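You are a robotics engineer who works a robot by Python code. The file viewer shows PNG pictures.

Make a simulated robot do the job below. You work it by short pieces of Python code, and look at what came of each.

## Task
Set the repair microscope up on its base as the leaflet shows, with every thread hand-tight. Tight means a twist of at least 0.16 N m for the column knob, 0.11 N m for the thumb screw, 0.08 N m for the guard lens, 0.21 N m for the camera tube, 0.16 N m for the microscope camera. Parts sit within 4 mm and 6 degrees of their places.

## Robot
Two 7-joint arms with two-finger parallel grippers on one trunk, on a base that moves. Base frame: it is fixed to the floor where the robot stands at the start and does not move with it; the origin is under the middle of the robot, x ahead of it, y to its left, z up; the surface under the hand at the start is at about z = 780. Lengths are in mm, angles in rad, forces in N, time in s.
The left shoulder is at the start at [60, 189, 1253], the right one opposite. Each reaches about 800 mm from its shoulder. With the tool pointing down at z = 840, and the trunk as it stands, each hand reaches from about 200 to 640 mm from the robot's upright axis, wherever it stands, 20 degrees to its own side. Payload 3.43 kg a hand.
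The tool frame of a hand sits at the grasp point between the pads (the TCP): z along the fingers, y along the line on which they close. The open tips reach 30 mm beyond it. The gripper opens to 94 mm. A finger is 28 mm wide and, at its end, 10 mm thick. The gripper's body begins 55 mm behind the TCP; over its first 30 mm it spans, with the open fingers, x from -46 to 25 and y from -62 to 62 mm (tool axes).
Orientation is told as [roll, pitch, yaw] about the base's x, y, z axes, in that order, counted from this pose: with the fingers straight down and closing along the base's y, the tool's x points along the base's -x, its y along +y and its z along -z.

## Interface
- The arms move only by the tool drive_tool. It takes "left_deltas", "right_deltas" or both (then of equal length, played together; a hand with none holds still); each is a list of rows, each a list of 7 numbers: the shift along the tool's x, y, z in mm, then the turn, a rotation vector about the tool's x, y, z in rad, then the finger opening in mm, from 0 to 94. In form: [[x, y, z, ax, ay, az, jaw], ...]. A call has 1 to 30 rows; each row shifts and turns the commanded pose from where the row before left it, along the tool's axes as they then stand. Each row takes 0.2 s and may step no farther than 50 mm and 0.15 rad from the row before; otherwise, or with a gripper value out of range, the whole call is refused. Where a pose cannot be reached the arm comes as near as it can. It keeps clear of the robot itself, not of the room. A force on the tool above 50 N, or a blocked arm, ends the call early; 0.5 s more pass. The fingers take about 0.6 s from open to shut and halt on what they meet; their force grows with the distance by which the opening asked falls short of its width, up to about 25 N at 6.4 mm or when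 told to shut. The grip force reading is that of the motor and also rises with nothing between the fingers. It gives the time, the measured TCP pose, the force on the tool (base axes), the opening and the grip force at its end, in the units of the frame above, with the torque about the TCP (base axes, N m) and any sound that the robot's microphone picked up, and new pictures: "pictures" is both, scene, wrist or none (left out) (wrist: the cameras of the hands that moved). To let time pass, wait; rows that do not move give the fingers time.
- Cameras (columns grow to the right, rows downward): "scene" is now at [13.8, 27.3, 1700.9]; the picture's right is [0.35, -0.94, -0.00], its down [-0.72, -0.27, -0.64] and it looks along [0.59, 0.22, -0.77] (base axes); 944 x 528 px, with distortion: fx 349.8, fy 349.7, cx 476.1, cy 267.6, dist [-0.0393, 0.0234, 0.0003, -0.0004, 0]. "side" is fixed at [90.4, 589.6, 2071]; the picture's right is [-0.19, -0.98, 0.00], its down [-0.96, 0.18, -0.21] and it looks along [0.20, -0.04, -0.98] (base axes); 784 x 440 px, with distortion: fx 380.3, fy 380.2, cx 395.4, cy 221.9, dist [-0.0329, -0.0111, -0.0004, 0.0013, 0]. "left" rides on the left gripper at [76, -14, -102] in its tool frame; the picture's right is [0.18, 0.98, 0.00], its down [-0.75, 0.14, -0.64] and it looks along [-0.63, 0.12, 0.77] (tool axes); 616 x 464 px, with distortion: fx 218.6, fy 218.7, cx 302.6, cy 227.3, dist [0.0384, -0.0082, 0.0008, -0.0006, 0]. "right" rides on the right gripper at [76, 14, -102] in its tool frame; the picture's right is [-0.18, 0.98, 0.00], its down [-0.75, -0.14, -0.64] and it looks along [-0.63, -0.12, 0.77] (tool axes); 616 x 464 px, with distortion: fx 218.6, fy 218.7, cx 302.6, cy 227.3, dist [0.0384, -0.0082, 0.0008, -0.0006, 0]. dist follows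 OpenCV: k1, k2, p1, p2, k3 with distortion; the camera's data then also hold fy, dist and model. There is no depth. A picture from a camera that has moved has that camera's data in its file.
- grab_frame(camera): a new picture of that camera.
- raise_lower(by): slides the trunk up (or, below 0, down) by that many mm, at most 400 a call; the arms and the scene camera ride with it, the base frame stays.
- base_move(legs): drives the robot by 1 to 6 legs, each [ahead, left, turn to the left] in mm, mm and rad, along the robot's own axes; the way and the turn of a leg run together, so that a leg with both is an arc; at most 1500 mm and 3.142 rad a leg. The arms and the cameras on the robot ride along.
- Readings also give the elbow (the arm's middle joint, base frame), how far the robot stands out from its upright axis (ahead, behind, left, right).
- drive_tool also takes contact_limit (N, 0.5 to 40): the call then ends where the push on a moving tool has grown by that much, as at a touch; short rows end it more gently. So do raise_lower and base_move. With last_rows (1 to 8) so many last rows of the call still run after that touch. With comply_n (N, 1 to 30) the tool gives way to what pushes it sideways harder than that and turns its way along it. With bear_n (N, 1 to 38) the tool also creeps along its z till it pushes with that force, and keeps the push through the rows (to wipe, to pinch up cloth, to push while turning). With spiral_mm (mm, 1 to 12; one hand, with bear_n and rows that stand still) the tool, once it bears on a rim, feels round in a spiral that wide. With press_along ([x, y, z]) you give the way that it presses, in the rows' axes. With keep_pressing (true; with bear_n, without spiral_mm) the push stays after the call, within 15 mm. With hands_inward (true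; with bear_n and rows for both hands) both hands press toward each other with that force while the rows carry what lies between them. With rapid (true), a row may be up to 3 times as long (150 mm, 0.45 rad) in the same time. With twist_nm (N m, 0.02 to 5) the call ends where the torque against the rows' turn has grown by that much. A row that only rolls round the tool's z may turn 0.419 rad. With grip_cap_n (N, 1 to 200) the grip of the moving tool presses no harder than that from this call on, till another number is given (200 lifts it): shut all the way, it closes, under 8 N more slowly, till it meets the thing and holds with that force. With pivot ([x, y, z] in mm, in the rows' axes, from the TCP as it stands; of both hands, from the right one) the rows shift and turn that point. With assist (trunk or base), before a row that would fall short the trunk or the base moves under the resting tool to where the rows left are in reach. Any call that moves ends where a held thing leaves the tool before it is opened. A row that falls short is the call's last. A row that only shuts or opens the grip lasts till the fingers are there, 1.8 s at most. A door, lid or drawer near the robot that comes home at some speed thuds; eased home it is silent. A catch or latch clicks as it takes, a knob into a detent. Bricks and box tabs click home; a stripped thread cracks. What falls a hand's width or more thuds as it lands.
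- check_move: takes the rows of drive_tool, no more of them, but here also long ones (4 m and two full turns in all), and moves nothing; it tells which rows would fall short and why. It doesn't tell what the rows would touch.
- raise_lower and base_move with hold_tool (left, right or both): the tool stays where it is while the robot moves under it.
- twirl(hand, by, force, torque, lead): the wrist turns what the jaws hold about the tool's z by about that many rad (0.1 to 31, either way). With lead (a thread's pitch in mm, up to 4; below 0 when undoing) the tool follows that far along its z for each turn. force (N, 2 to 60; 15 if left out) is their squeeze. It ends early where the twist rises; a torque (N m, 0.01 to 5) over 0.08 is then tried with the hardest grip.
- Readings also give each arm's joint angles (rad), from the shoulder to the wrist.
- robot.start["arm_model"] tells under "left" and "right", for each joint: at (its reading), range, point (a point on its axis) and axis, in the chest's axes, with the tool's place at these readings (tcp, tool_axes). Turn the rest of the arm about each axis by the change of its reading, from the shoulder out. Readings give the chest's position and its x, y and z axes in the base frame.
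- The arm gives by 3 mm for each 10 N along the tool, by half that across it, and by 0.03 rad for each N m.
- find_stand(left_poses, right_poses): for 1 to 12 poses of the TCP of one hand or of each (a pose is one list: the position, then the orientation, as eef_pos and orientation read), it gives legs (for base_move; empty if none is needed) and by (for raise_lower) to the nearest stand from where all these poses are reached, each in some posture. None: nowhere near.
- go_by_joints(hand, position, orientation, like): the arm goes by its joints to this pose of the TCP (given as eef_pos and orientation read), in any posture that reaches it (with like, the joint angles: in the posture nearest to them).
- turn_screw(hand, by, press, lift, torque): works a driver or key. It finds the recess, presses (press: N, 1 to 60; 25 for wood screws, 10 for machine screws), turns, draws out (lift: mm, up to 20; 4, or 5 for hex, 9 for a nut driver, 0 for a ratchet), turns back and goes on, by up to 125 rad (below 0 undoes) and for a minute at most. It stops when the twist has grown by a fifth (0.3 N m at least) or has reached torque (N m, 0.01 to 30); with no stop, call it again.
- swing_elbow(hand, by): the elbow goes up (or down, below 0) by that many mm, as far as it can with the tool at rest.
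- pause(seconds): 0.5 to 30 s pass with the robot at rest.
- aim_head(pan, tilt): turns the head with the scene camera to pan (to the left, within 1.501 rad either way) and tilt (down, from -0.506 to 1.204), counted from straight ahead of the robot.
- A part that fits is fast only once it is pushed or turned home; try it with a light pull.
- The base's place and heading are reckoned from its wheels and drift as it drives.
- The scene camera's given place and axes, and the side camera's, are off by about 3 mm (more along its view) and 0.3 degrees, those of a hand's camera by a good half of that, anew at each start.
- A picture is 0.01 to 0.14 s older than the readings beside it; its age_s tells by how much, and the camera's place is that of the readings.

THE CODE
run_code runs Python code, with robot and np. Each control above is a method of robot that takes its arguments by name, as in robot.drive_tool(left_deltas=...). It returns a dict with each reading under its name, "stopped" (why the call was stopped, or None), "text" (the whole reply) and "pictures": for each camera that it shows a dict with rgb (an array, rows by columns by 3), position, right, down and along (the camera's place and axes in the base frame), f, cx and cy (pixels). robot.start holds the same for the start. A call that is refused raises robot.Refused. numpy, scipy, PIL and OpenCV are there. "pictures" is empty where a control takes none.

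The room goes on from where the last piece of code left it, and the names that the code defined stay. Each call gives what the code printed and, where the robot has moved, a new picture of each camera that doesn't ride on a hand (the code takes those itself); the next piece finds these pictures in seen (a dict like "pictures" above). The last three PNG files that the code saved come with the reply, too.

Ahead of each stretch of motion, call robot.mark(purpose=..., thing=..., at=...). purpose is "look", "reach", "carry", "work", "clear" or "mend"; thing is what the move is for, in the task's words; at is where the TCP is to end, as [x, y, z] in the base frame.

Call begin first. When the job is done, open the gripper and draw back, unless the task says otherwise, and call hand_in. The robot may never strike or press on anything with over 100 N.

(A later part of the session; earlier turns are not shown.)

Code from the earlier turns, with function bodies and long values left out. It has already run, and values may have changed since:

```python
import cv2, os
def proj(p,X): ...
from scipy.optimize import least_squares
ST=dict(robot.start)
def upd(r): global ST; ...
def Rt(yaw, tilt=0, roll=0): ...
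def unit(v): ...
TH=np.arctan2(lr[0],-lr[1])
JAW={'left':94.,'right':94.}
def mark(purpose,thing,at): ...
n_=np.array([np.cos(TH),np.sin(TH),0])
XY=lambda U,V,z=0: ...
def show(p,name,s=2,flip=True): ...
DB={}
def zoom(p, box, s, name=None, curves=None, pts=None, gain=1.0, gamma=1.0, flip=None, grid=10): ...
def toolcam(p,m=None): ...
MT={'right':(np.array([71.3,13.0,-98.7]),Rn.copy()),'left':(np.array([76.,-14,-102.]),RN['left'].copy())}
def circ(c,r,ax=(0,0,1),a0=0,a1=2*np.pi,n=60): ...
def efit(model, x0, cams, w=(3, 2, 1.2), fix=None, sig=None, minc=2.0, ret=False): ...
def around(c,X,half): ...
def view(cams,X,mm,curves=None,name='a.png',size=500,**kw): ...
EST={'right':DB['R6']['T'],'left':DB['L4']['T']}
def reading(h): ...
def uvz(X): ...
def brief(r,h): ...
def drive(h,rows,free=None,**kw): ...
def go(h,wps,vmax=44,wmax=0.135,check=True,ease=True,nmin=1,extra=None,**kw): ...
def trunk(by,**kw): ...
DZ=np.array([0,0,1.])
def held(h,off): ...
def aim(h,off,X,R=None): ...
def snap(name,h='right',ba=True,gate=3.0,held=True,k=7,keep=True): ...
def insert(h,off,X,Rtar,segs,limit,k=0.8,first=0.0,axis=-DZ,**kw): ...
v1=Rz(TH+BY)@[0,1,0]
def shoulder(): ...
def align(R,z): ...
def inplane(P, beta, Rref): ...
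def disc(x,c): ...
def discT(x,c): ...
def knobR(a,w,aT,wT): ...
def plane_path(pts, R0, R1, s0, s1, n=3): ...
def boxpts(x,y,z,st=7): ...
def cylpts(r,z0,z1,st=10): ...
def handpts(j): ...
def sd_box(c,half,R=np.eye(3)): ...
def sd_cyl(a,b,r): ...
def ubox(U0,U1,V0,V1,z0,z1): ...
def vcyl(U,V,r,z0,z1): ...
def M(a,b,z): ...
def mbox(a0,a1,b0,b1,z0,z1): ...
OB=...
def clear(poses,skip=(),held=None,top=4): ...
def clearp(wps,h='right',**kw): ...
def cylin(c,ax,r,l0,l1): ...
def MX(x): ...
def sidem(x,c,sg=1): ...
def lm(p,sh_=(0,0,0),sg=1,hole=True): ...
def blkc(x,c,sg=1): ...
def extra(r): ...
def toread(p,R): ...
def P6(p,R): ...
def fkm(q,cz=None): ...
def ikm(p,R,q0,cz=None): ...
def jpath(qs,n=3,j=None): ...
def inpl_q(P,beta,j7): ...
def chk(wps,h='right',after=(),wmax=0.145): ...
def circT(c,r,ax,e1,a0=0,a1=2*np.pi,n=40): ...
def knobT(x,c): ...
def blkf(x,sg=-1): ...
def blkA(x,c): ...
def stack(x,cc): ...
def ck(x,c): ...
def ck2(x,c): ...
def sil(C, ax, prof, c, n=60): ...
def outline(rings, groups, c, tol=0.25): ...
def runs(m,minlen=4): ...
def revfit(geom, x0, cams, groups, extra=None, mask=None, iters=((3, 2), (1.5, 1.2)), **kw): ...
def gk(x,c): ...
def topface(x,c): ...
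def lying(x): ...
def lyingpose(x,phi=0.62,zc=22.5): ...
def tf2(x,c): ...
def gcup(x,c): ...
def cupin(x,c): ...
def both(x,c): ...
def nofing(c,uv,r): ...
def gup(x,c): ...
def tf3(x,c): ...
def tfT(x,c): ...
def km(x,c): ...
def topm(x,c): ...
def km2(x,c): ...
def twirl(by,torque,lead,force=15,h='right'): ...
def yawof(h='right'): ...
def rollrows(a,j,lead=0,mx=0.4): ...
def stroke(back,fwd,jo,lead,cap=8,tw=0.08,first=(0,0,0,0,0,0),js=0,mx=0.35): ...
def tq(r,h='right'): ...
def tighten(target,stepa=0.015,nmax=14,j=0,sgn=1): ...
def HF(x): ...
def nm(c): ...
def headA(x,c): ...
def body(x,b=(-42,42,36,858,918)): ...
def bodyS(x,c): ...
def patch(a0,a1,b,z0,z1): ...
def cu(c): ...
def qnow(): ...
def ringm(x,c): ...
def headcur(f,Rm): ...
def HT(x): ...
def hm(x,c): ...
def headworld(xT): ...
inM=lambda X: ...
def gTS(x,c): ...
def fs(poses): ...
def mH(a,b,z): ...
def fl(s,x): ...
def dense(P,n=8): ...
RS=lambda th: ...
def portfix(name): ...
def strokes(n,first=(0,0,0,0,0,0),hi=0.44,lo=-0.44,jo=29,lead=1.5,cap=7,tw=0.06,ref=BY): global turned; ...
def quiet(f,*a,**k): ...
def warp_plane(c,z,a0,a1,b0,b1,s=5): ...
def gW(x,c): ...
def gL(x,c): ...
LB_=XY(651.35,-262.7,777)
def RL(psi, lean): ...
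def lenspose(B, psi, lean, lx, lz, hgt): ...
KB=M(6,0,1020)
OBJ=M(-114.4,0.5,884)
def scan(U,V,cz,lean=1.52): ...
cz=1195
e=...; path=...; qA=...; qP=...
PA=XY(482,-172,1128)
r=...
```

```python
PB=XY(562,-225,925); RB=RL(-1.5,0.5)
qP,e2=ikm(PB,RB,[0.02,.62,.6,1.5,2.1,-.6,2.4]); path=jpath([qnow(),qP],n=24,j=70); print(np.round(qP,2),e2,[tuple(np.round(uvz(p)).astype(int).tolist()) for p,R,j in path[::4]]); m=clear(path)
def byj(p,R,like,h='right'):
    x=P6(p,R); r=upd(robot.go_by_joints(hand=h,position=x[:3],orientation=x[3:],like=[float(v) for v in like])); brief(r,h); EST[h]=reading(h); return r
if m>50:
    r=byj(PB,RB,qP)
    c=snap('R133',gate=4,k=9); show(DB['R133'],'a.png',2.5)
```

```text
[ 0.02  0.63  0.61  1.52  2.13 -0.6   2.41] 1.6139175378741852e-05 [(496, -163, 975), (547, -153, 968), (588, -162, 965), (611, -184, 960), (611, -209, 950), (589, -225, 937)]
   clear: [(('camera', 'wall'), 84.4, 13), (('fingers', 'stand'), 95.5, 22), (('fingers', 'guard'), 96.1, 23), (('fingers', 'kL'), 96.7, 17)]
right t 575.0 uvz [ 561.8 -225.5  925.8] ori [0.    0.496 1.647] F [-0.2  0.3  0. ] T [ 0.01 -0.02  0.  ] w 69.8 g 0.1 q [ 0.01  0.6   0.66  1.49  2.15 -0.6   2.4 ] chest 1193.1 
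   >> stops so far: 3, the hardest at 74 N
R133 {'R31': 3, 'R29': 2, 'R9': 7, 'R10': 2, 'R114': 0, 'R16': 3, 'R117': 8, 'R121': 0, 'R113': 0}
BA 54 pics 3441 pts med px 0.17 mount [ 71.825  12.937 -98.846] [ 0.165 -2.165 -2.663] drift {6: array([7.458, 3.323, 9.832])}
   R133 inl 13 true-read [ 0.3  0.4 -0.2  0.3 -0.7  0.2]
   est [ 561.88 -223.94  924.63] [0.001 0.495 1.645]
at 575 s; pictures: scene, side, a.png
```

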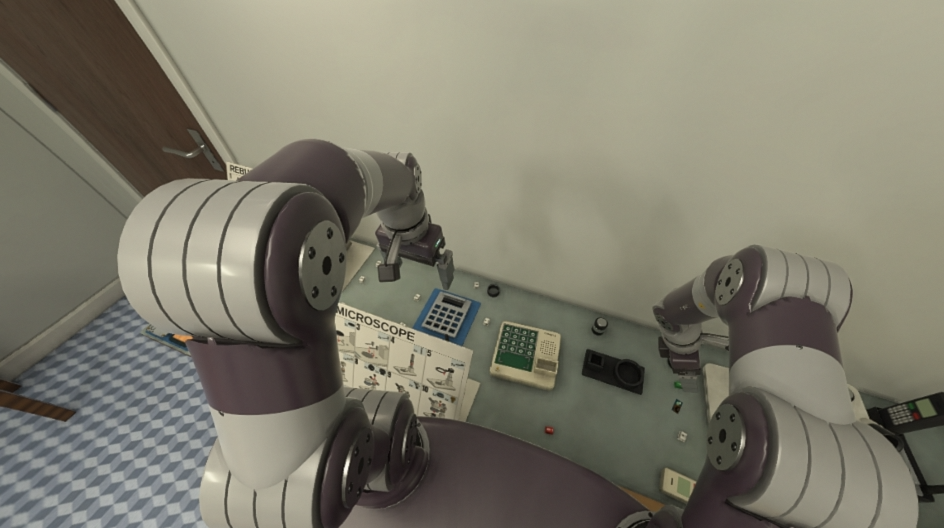

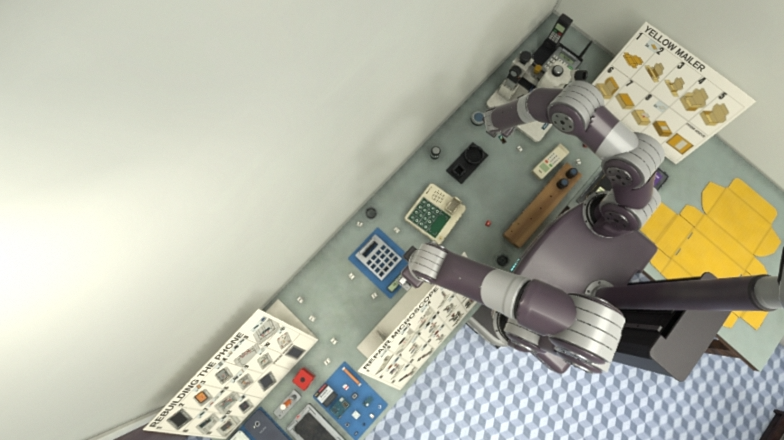

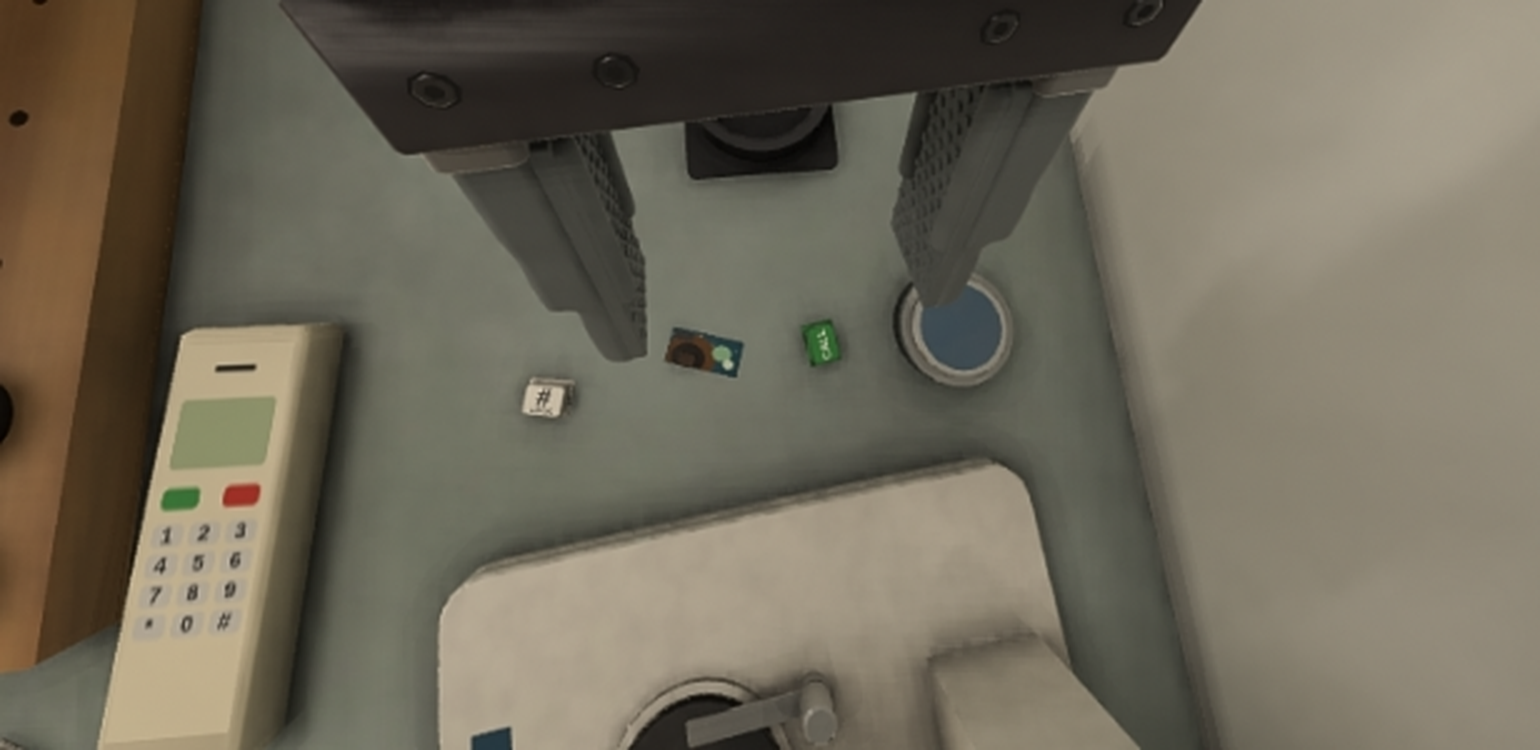

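```python
pG,RG=lenspose(LB_,-1.5,0.5,-7,28,10)
wps=[(pG+[0,0,60]-n_*12,RG,68),(pG+[0,0,27],RG,68)]
clearp(wps); r=go('right',wps)
c=snap('R134',ba=False); c=DB['R134']['c']
def lensm(x,c): return [circ(XY(x[0],x[1],x[2]),18.7,n=50)]
xg=efit(lensm,[651.45,-262.58,796.87],[c],w=(4,3,2,1.2))
view([c],LB_+[0,0,14],45,curves=lensm(xg,c)+[circ(XY(xg[0],xg[1],xg[2]-3.6),26)],name='a.png',size=700,gain=1.3);
```

```text
clear: [(('fingers', 'guard'), 11.1, 3), (('fingers', 'bench'), 28.8, 3), (('fingers', 'base'), 44.8, 3), (('fingers', 'wall'), 53.8, 3)]
right t 576.3 uvz [ 649.7 -257.9  843.4] ori [0.008 0.504 1.644] F [-0.3 -0.9 -0.6] T [ 0.    0.   -0.01] w 67.5 g 0.0 q [ 0.08  1.13  0.42  1.03  2.29 -0.69  2.14] chest 1193.1 
   >> stops so far: 3, the hardest at 74 N
   read-pred [-1.1 -2.5  1.5] [-4.  7. -2.]
   est [ 650.28 -256.68  842.66] [0.004 0.502 1.643]
   fit [ 651.338 -262.078  797.895] n 50 med 0.10
at 576 s; pictures: scene, side, a.png
```

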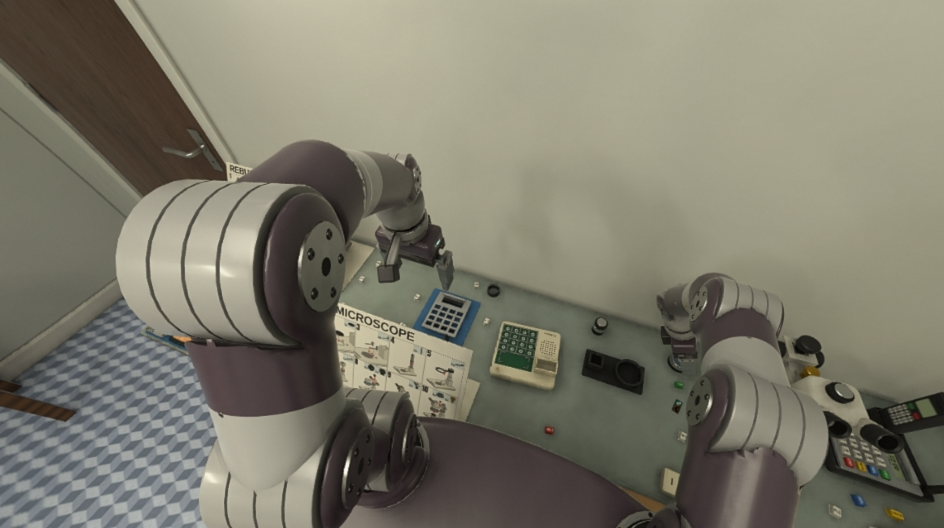

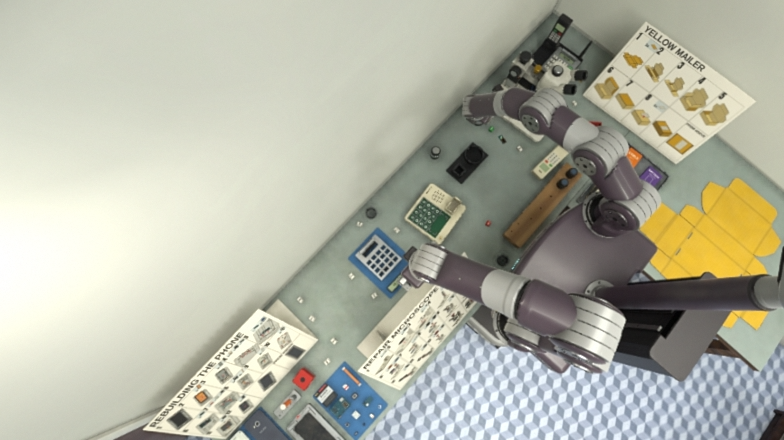

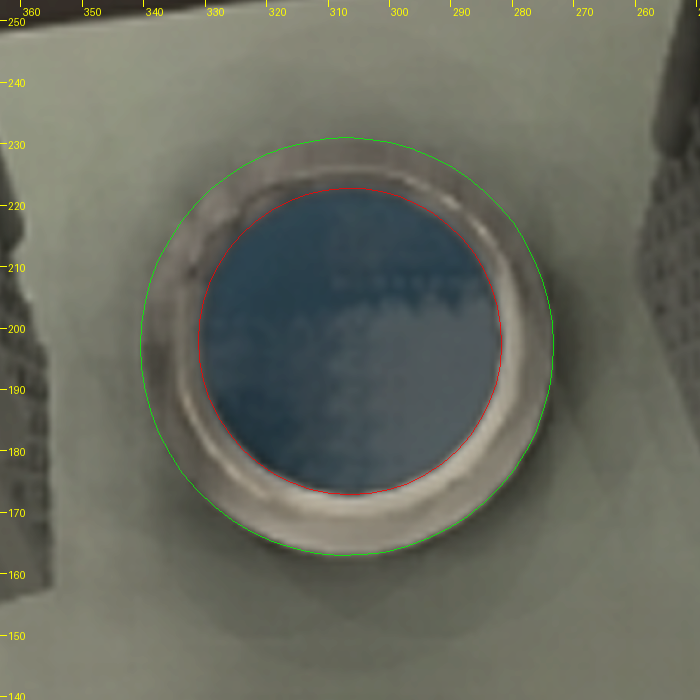

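```python
pG,RG=lenspose(XY(651.34,-262.1,777.5),-1.5,0.5,-7,28,10)
r=go('right',[(pG+[0,0,14],RG,66),(pG,RG,66)],vmax=8,contact_limit=5)
if not r['stopped']:
    r=drive('right',[[0,0,0,0,0,0,0]],grip_cap_n=200)
    if 48<ST['right_width']<56:
        mark('carry','guard lens',lenspose(KB,-1.5,0.5,-7,28,10)[0])
        p0,R0=EST['right']; r=go('right',[(p0+[0,0,30],R0,0)],vmax=14,extra=[[0,0,0,0,0,0,0]]*2); print(extra(r))
c=snap('R135',ba=False); ct=toolcam(DB['R135'],MT['right'])
upT=EST['right'][1].T@DZ
def lensT(x,c):
    ax=unit(upT+x[3]*np.cross([0,1,0],upT)+x[4]*np.array([0,1,0])); C=np.array(x[:3])
    return [circ(C,18.7,ax,n=50),circT(C-3.6*ax,26,ax,[1,0,0],-.9,.9,20),circT(C-3.6*ax,26,ax,[-1,0,0],-.9,.9,20)]
x0=np.r_[np.array([-7,0,28])+upT*10,0,0]
xl=efit(lensT,x0,[ct],w=(4,3,2,1.2),sig=[3,3,3,.03,.01]); print(x0)
view([ct],np.array([-5,0,24.]),45,curves=lensT(xl,ct),name='a.png',size=700,gain=1.3);
```

```text
right t 578.0 uvz [ 650.6 -254.6  815.2] ori [-0.003  0.501  1.636] F [ 0.6  0.5 -0.3] T [-0.   -0.02 -0.02] w 65.7 g 0.1 q [ 0.08  1.21  0.41  0.96  2.28 -0.68  2.16] chest 1193.7 
   >> stops so far: 3, the hardest at 74 N
   read-pred [-0.2  0.2 -0.2] [-1. -3. -5.]
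right t 579.0 uvz [ 650.7 -254.8  815.4] ori [-0.001  0.5    1.64 ] F [ 0.6 -0.1  0.4] T [-0.01 -0.01 -0.03] w 50.4 g 24.9 q [ 0.08  1.21  0.41  0.96  2.28 -0.68  2.16] chest 1193.7 
   >> stops so far: 3, the hardest at 74 N
   read-pred [-0.1  0.   0. ] [ 0. -0. -0.]
right t 580.3 uvz [ 650.8 -256.6  845. ] ori [-0.001  0.5    1.64 ] F [ 0.2  0.6 -0.9] T [-0.06 -0.04  0.  ] w 50.4 g 24.8 q [ 0.08  1.11  0.42  1.03  2.3  -0.69  2.14] chest 1193.7 
   >> stops so far: 3, the hardest at 74 N
   read-pred [ 0.1 -1.8 -0.4] [ 0. -0. -0.]
['right_mean force: [0.16, -0.07, -0.08]']
   est [ 650.76 -255.23  845.28] [-0.001  0.5    1.64 ]
   fit [-2.274  0.146 20.049  0.018  0.002] n 95 med 0.18
[-2.205 -0.008 19.225  0.     0.   ]
at 580 s; pictures: scene, side, a.png
```

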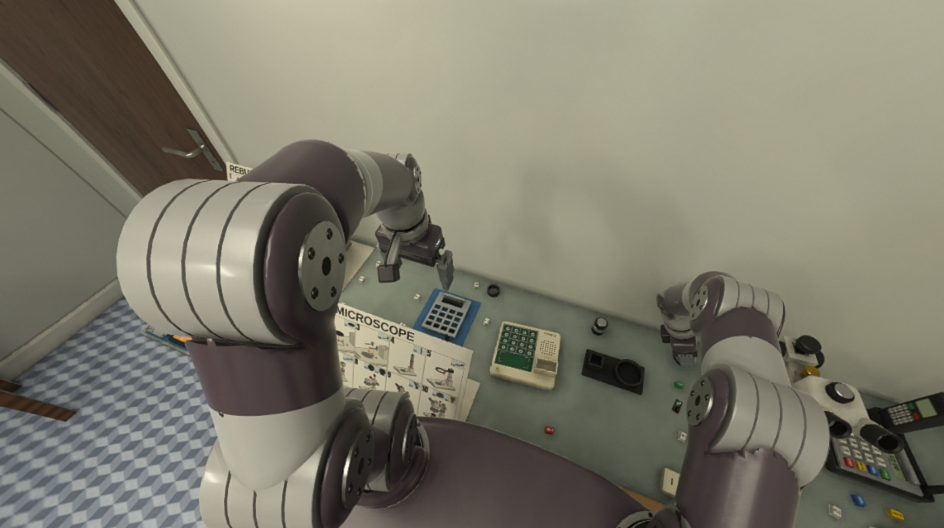

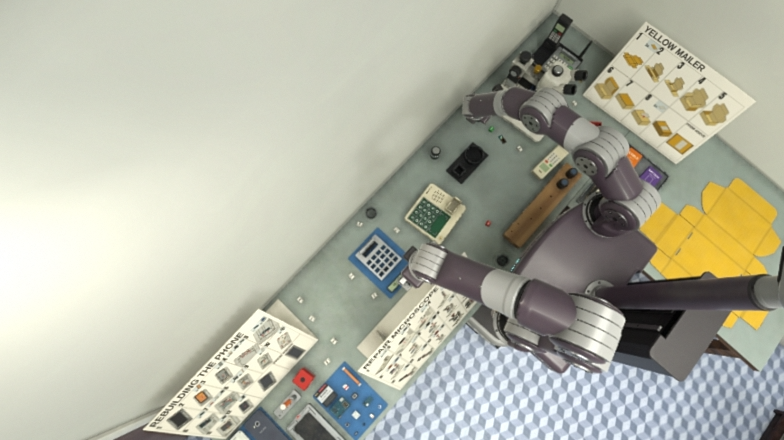

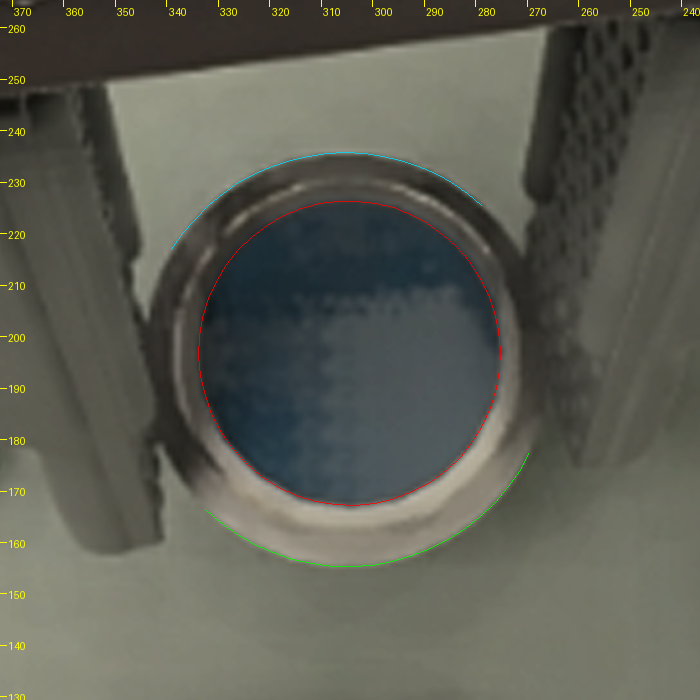

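```python
OB.pop('guard')
offB=xl[:3]-upT*19.9   # lens underside centre in the tool frame
heldL=cylin(offB,upT,26,0,20)
pK,_=aim('right',offB,KB,RG)
p0,R0=EST['right']
wps=[(XY(648,-268,1030),RG,0),(pK+[0,0,30]+v1*45,RG,0),(pK+[0,0,9],RG,0)]
JAW['right']=51; clearp([(w[0],w[1],51) for w in wps],held=heldL); JAW['right']=0
if chk(wps):
    r=go('right',wps)
    c=snap('R136',gate=4,k=9); show(DB['R136'],'a.png',2.5); print(inM(held('right',offB)))
```

```text
clear: [(('held', 'cknob'), 9.2, 8), (('fingers', 'cknob'), 11.6, 8), (('held', 'stud'), 30.5, 8), (('fingers', 'thumb'), 31.6, 8)]
  rows 9 k 1 every row is in reach
right t 582.7 uvz [ 648.1 -398.3 1067.7] ori [-0.001  0.502  1.641] F [ 0.4 -0.1 -0.4] T [-0.01  0.02 -0.03] w 50.4 g 24.8 q [ 0.36  0.74  0.24  1.17  2.52 -0.86  1.53] chest 1193.7 
   >> stops so far: 3, the hardest at 74 N
   read-pred [0.8 1.1 0.1] [-2. -1. -1.]
R136 {'R45': 64, 'R63': 81, 'R35': 67, 'R39': 71, 'R100': 12, 'R112': 1, 'R48': 70, 'R121': 50, 'R107': 69}
BA 55 pics 3446 pts med px 0.17 mount [ 71.833  12.942 -98.868] [ 0.203 -2.179 -2.578] drift {6: array([ 7.445,  3.447, 10.001])}
   R136 inl 81 true-read [ 0.2  0.4  0.2  0.4 -0.6  0.4]
   est [ 648.74 -398.01 1067.55] [-0.002  0.502  1.639]
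[   7.597    1.223 1028.982]
at 583 s; pictures: scene, side, a.png
```

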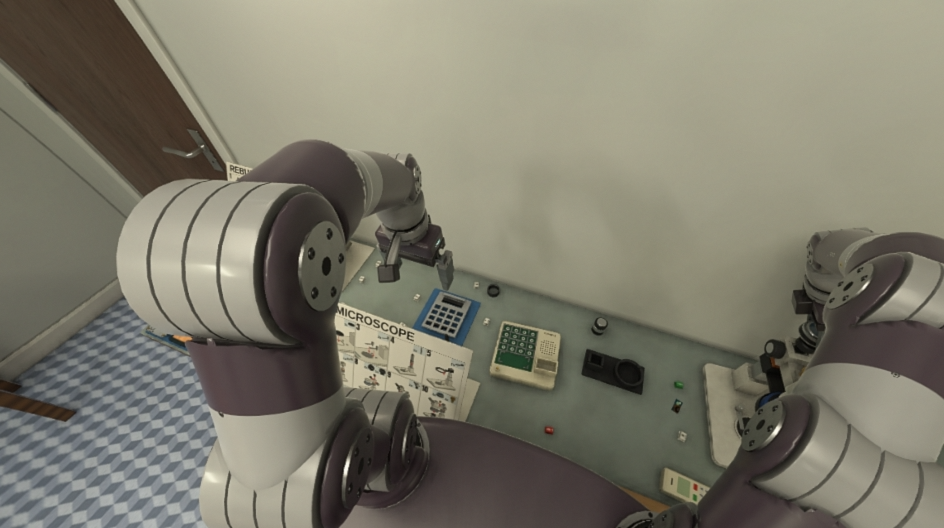

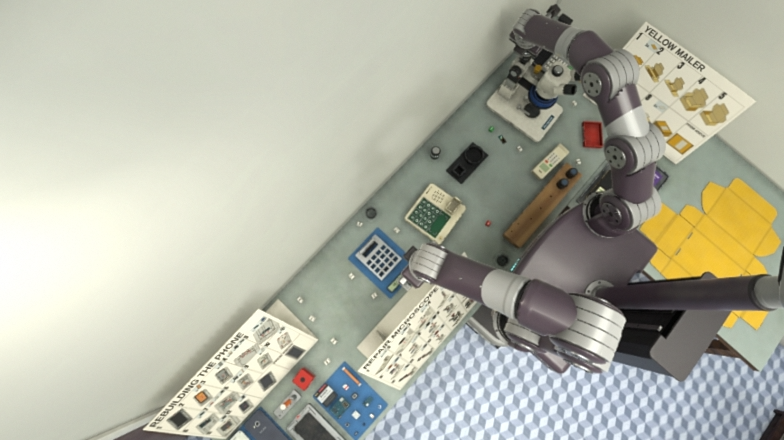

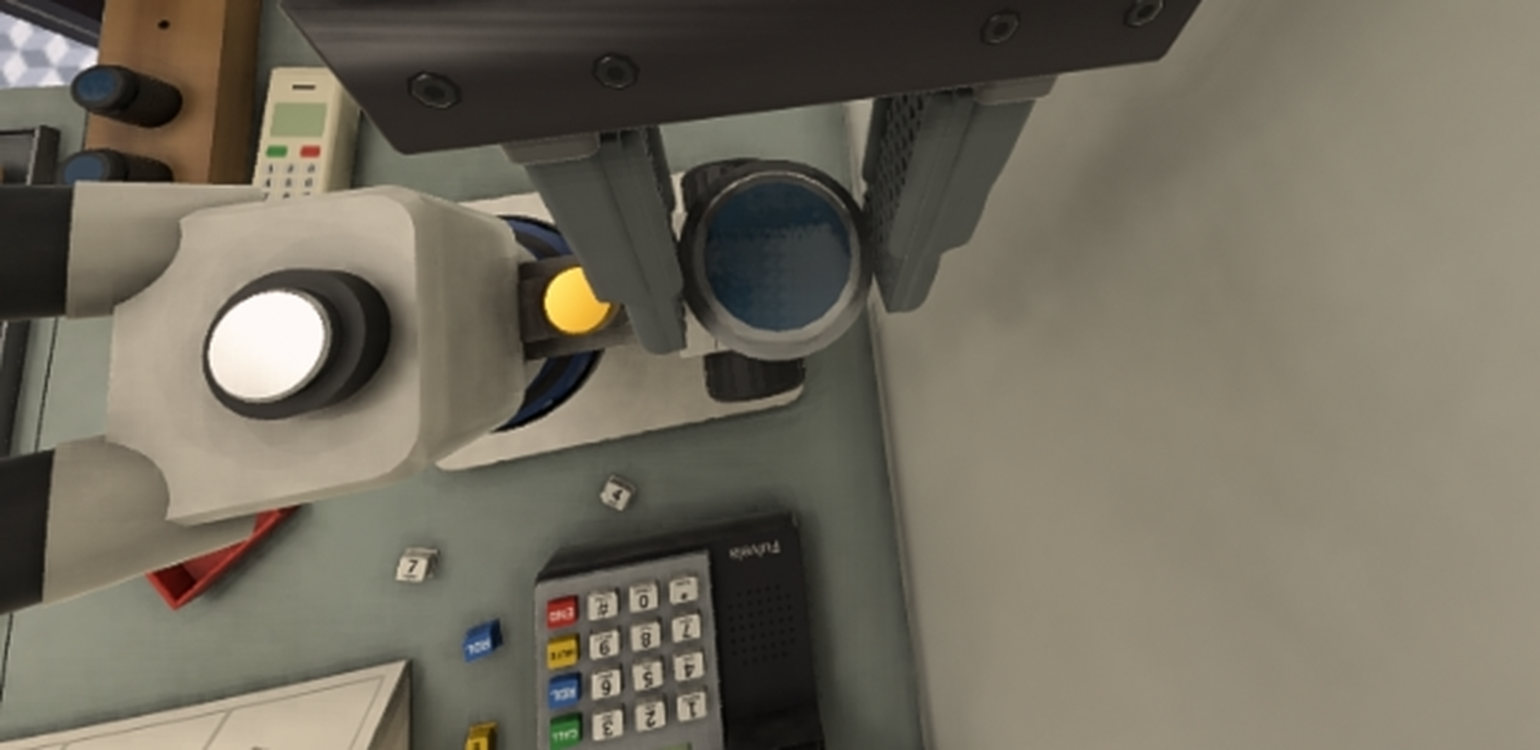

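```python
r=insert('right',offB,M(5.5,0,1020),RG,[(2,2),(10,1)],2.5,k=0.9,first=1.0); print(extra(r))
c=snap('R137',gate=4,k=9,keep=False); print(inM(held('right',offB)))
ct=toolcam(DB['R137'],MT['right']); xl2=efit(lensT,xl,[ct],w=(3,2,1.2),sig=[3,3,3,.03,.01])
```

```text
corr [-2.004 -1.37   0.   ] [0.    0.003 0.001]
right t 585.6 uvz [ 645.5 -400.9 1056.1] ori [-0.001  0.502  1.641] F [ 0.3 -0.3  0.8] T [ 0.02 -0.02  0.02] w 50.4 g 24.7 q [ 0.37  0.75  0.26  1.18  2.51 -0.84  1.55] chest 1193.7 STOP stopped in row 12 (right hand): the force on the tool changed by as much as was asked; the commanded pose now lies on the row's line, as far along as the tool got
   >> stops so far: 3, the hardest at 74 N | stopped in row 12 (right hand): the force on the tool changed by as much as was asked; the commanded pose now lies on the row's line, as far along as the tool got
[]
R137 {'R136': 157, 'R63': 64, 'R45': 49, 'R35': 57, 'R39': 66, 'R100': 10, 'R112': 3, 'R121': 40, 'R48': 55}
BA 56 pics 3524 pts med px 0.17 mount [ 71.831  12.951 -98.898] [ 0.242 -2.048 -2.475] drift {6: array([ 7.474,  3.541, 10.092])}
   R137 inl 121 true-read [ 0.6  0.2 -0.1  0.2  0.1  0.7]
   est [ 646.7  -399.47 1056.08] [-0.001  0.502  1.64 ]
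[   5.41    -0.092 1017.51 ]
   fit [-2.093  0.192 19.766  0.017 -0.002] n 93 med 0.18
at 586 s; pictures: scene, side
```

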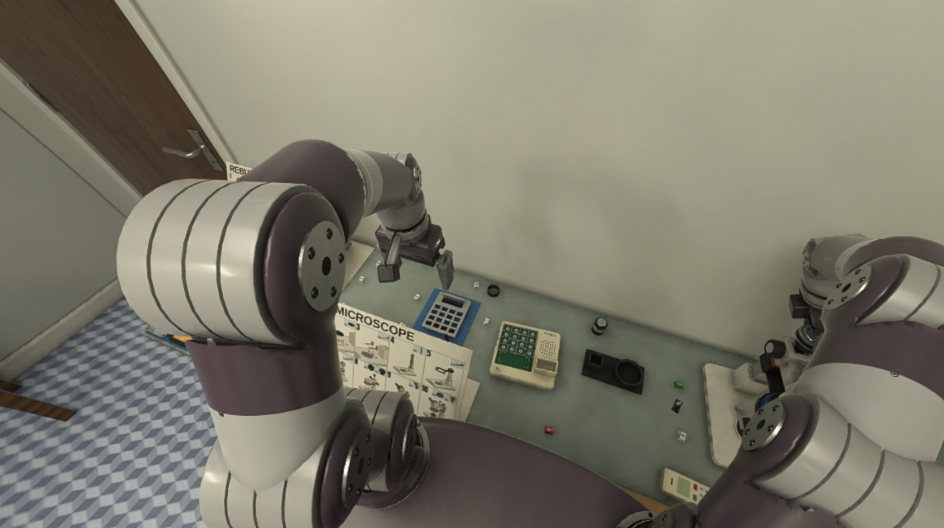

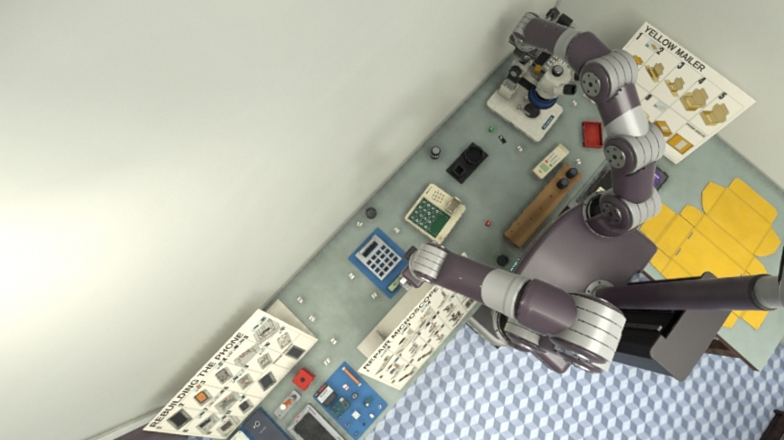

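```python
KB=M(5.4,-0.1,1017.7)
keys=np.array([(0.5,-7,28,10),(0.9,0,24,11),(1.25,9,17,12),(1.54,14,10,10.5)])
def swing(B,psi,j0,j1,n=9):
    o=[]
    for s in np.linspace(0,1,n+1)[1:]:
        ln=0.5+1.04*s; k=[np.interp(ln,keys[:,0],keys[:,i]) for i in(1,2,3)]
        o.append((*lenspose(B,psi,ln,*k),j1 if s>0.95 else j0))
    return o
wps=swing(KB,-1.5,66,64)
JAW['right']=66; clearp(wps); ok=chk(wps); JAW['right']=0
if ok:
    mark('reach','guard lens',wps[-1][0])
    r=drive('right',[[0,0,0,0,0,0,66]])
    r=go('right',wps,wmax=0.1)
    c=snap('R138',gate=4,k=9); show(DB['R138'],'a.png',2.5)
```

```text
clear: [(('fingers', 'thumb'), -2.1, 8), (('fingers', 'cknob'), 6.2, 8), (('fingers', 'block'), 10.6, 8), (('fingers', 'stud'), 20.2, 8)]
  rows 9 k 1 every row is in reach
right t 586.1 uvz [ 645.2 -400.7 1055.9] ori [-0.001  0.502  1.641] F [0.1 0.4 0.1] T [-0.02 -0.01 -0.04] w 66.0 g 0.3 q [ 0.37  0.75  0.26  1.18  2.51 -0.84  1.55] chest 1193.6 
   >> stops so far: 3, the hardest at 74 N
   read-pred [-1.5 -1.2 -0.2] [ 0. -0.  1.]
right t 589.1 uvz [ 646.9 -398.6 1015. ] ori [-0.133  1.541  1.508] F [ 0.  -0.3 -0.3] T [0.01 0.   0.01] w 64.5 g 0.1 q [ 0.15  1.05  0.56  0.97  1.41 -1.44  2.59] chest 1193.6 
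   >> stops so far: 3, the hardest at 74 N
   read-pred [ 0.6 -1.8  0.5] [-1. -4. -1.]
R138 {'R136': 0, 'R57': 0, 'R16': 0, 'R52': 0, 'R63': 0, 'R45': 0, 'R35': 0, 'R51': 0, 'R26': 0}
BA 56 pics 3446 pts med px 0.17 mount [ 71.834  12.942 -98.868] [ 0.204 -2.181 -2.578] drift {6: array([ 7.445,  3.447, 10.001])}
   R138 inl 0 true-read [-0. -0.  0.  0. -0.  0.]
   est [ 646.76 -398.   1014.41] [-0.131  1.541  1.509]
at 589 s; pictures: scene, side, a.png
```

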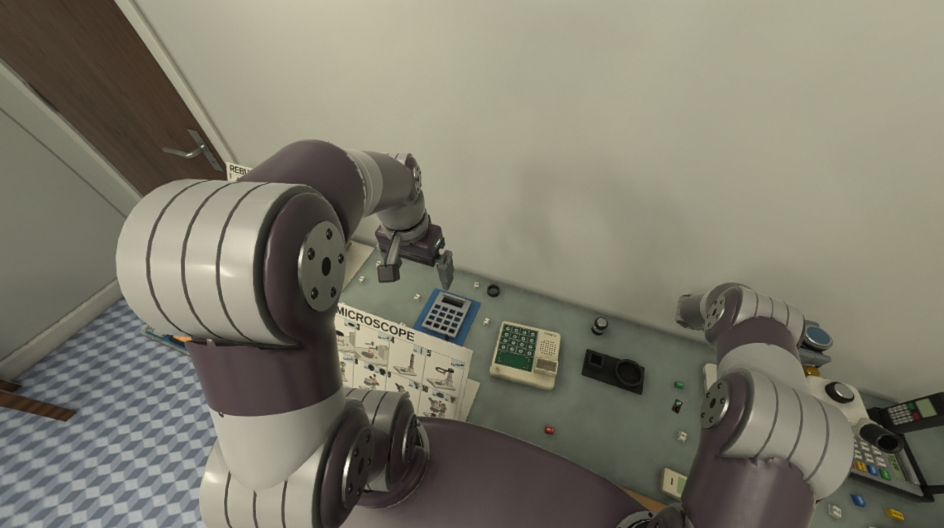

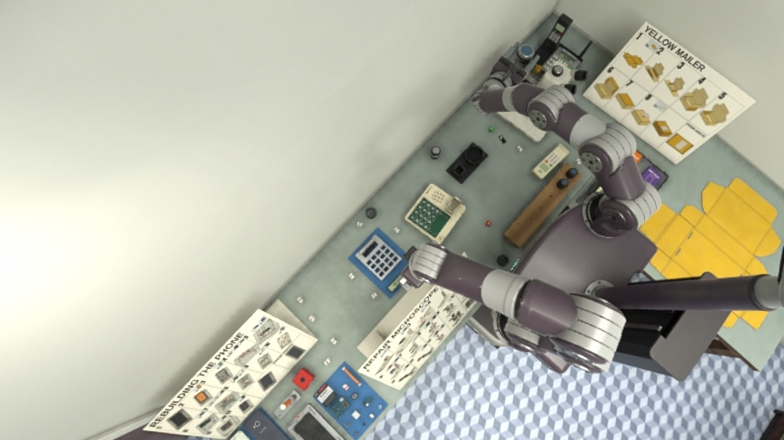

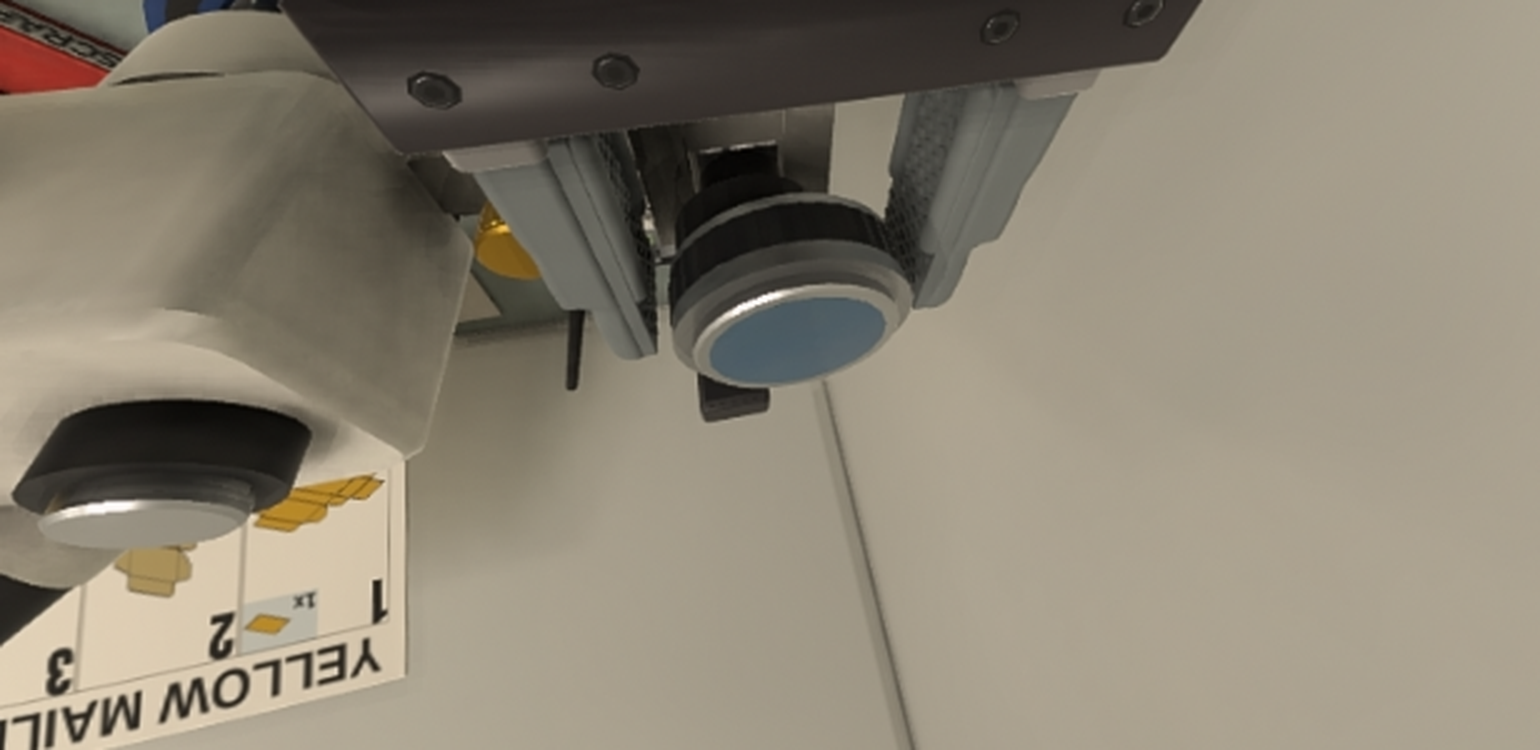

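```python
ct=toolcam(DB['R138'],MT['right'])
def lensT2(x,c):
    ax=unit([1,x[3],x[4]]); C=np.array(x[:3])   # C: centre of the glass
    return [circ(C,18.7,ax,n=50),circT(C-19.9*ax,26,ax,[0,0,-1],-.9,.9,24),circT(C-3.6*ax,26,ax,[0,0,-1],-1.2,1.2,24)]
upT=EST['right'][1].T@DZ; x0=np.r_[EST['right'][1].T@(KB+[0,0,19.9]-EST['right'][0]),upT[1],upT[2]]; print(x0)
xl=efit(lensT2,x0,[ct],w=(4,3,2,1.2),sig=[3,3,3,.03,.03])
zoom(ct,(230,135,370,245),8,'a.png',curves=lensT2(xl,ct),gain=1.5,flip=False)
```

```text
[23.455  0.211  8.467 -0.004 -0.03 ]
   fit [30.771  1.919 -2.735  0.016 -0.038] n 65 med 0.17
at 589 s; pictures: a.png
```

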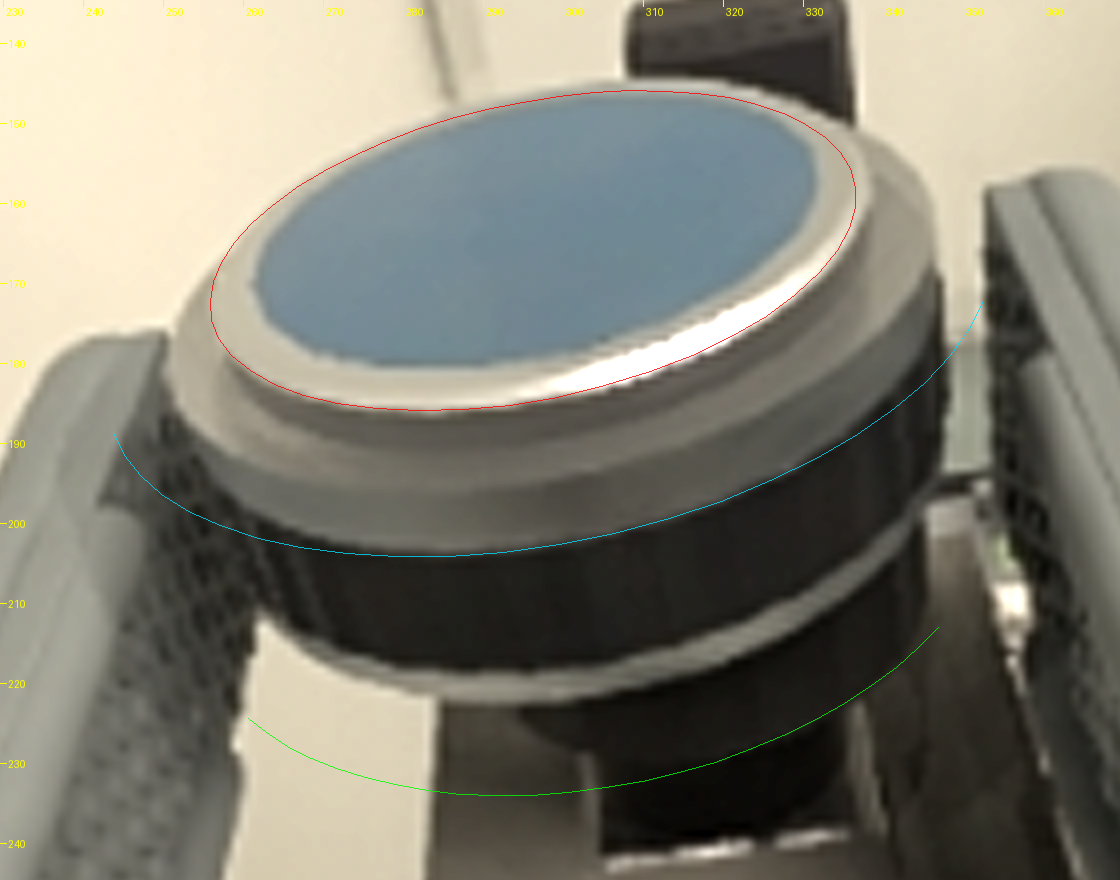

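```python
def bluecam(c):
    a=c['rgb'].astype(float); g=np.clip(128+3*(a[...,2]-a[...,0]),0,255).astype(np.uint8); q=dict(c); q['rgb']=np.dstack([g]*3); return q
def fitlens(name,x0):
    ct=toolcam(DB[name],MT['right'])
    x=efit(lambda x,c:lensT2(x,c)[:1],x0,[bluecam(ct)],w=(5,3,2),sig=[3,3,3,.02,.02])
    x=efit(lambda x,c:lensT2(x,c)[:1],x,[ct],w=(1.2,1.2),sig=[3,3,3,.02,.02])
    x=efit(lensT2,x,[ct],w=(1.5,1.2),sig=[3,3,3,.03,.03])
    zoom(ct,(230,135,370,245),8,'a.png',curves=lensT2(x,ct),gain=1.5,flip=False); return x
xl=fitlens('R138',x0)
```

```text
fit [27.267  0.264  5.239 -0.031 -0.072] n 48 med 0.23
   fit [28.358  0.177  3.517 -0.031 -0.067] n 45 med 0.21
   fit [28.734  0.165  2.883 -0.018 -0.066] n 63 med 0.24
at 589 s; pictures: a.png
```

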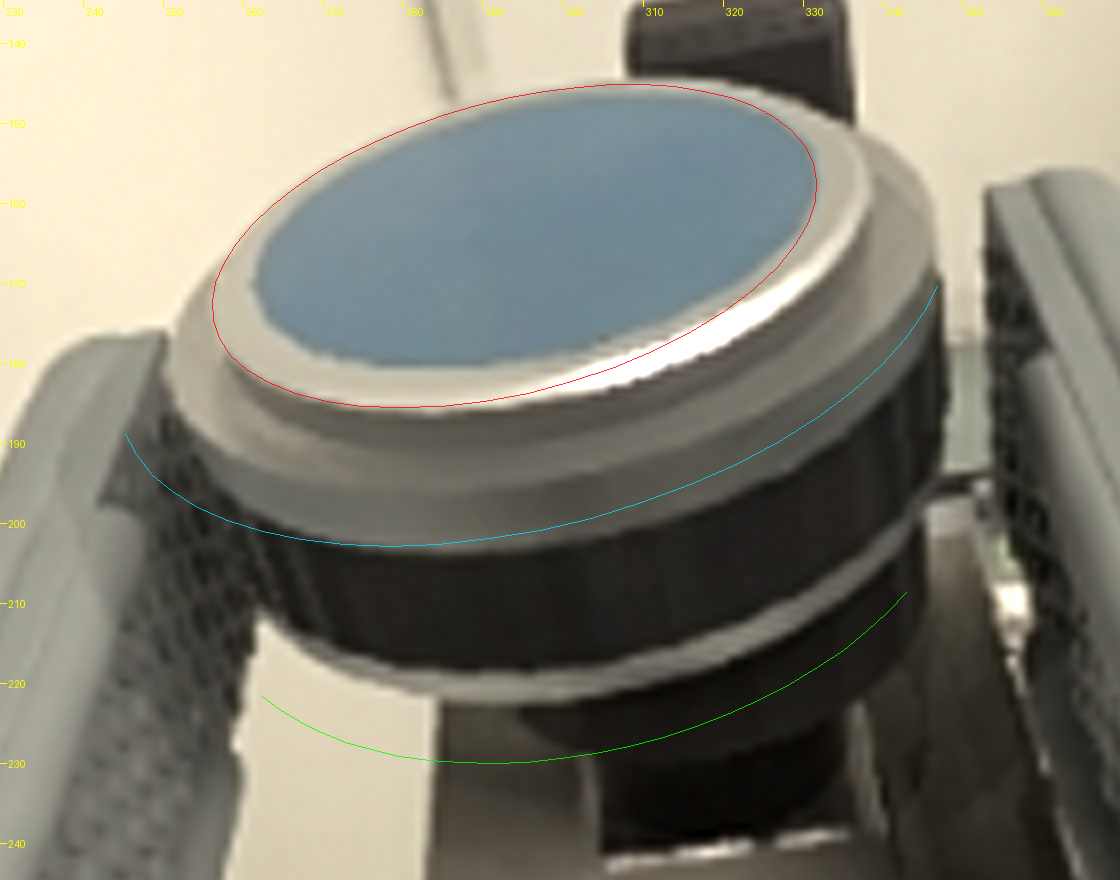

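```python
from scipy import ndimage as ndi
def bluecontour(c,seed,thr=None):
    a=cv2.GaussianBlur(c['rgb'].astype(np.float32),(0,0),.5); g=a[...,2]-a[...,0]
    s=4; G=cv2.resize(g,None,fx=s,fy=s,interpolation=cv2.INTER_CUBIC); v0=np.median(g[int(seed[1])-3:int(seed[1])+4,int(seed[0])-3:int(seed[0])+4])
    thr=(v0-14)/2 if thr is None else thr
    lab,n=ndi.label(G>thr); m=ndi.binary_fill_holes(lab==lab[int(seed[1]*s),int(seed[0]*s)])
    cn=max(cv2.findContours(m.astype(np.uint8),cv2.RETR_EXTERNAL,cv2.CHAIN_APPROX_NONE)[0],key=len)[:,0].astype(float)
    return ((cn+.5)/s-.5)[::6]
def fitcirc(c,pts,x0,r,axf,sig):
    def f(x):
        uv=proj(c,circ(np.array(x[:3]),r,axf(x),n=400)); d=np.sqrt(((pts[:,None]-uv[None])**2).sum(2).min(1)+1e-4)
        return np.r_[d,0.3*(x-np.array(x0))/np.array(sig)]
    s=least_squares(f,np.array(x0,float),loss='soft_l1',f_scale=.3); return s.x,np.median(s.fun[:len(pts)])
def fitlens(name,x0):
    ct=toolcam(DB[name],MT['right']); pts=bluecontour(ct,proj(ct,np.array(x0[:3])))
    x,e=fitcirc(ct,pts,x0,18.7,lambda x:unit([1,x[3],x[4]]),[5,5,5,.03,.03]); print(x,e)
    x=efit(lensT2,x,[ct],w=(1.5,1.2),sig=[3,3,3,.03,.03])
    zoom(ct,(230,135,370,245),8,'a.png',curves=lensT2(x,ct),gain=1.5,flip=False); return x
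xl=fitlens('R138',x0)
```

```text
[25.016  0.683 12.897 -0.005 -0.026] 0.1387176635059281
   fit [25.595  0.626 12.101 -0.001 -0.046] n 95 med 0.10
at 589 s; pictures: a.png
```

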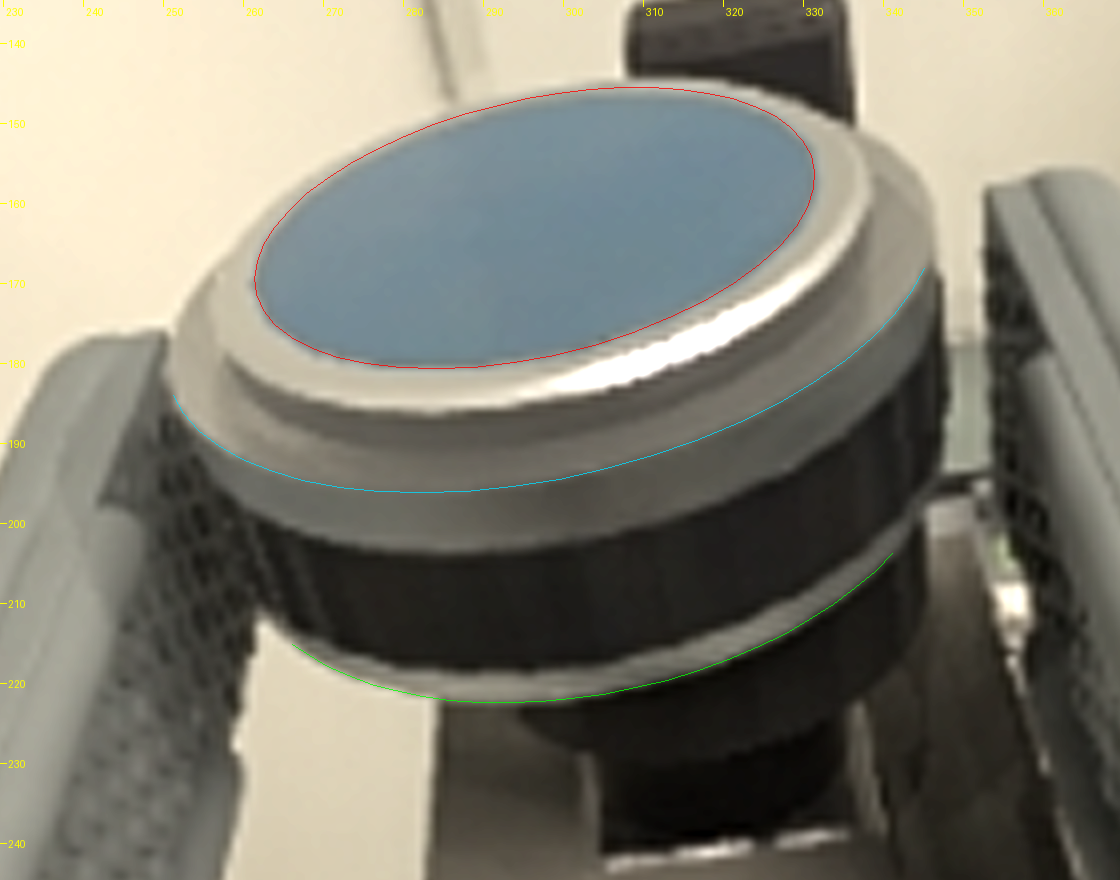

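```python
c=DB['R138']['c']
print(JAW, ST['right_width'], uvz(EST['right'][0]), uvz(reading('right')[0]))
cv=[circ(M(-108.2,0.86,1047.8),12.44),circ(M(-53.3,0,1002.7),11),circ(M(-0.5,0,1017.7),18),circ(M(-0.5,0,1004),18),circ(KB+[0,0,19.9],18.7),
    np.array([M(-25,-25,989),M(25,-25,989),M(25,25,989),M(-25,25,989),M(-25,-25,989)]),circ(M(-107.9,0.8,1032),17.5)]
zoom(c,(230,60,616,300),4,'a.png',curves=cv,gain=1.5,flip=False)
xp_=efit(lambda x,c:[circ(M(*x),12.44,n=50)],[-108.2,0.86,1047.8],[c],w=(6,4,2,1.2))
zoom(c,around(c,M(-108,0,1042),75),6,'b.png',curves=[circ(M(*xp_),12.44),cv[0]],gain=1.3,flip=False)
```

```text
{'left': 94.0, 'right': 64.0} 64.5 [ 646.764 -397.996 1014.41 ] [ 646.824 -398.653 1015.   ]
   fit [-112.164   -5.559 1046.078] n 25 med 0.14
at 589 s; pictures: a.png, b.png
```

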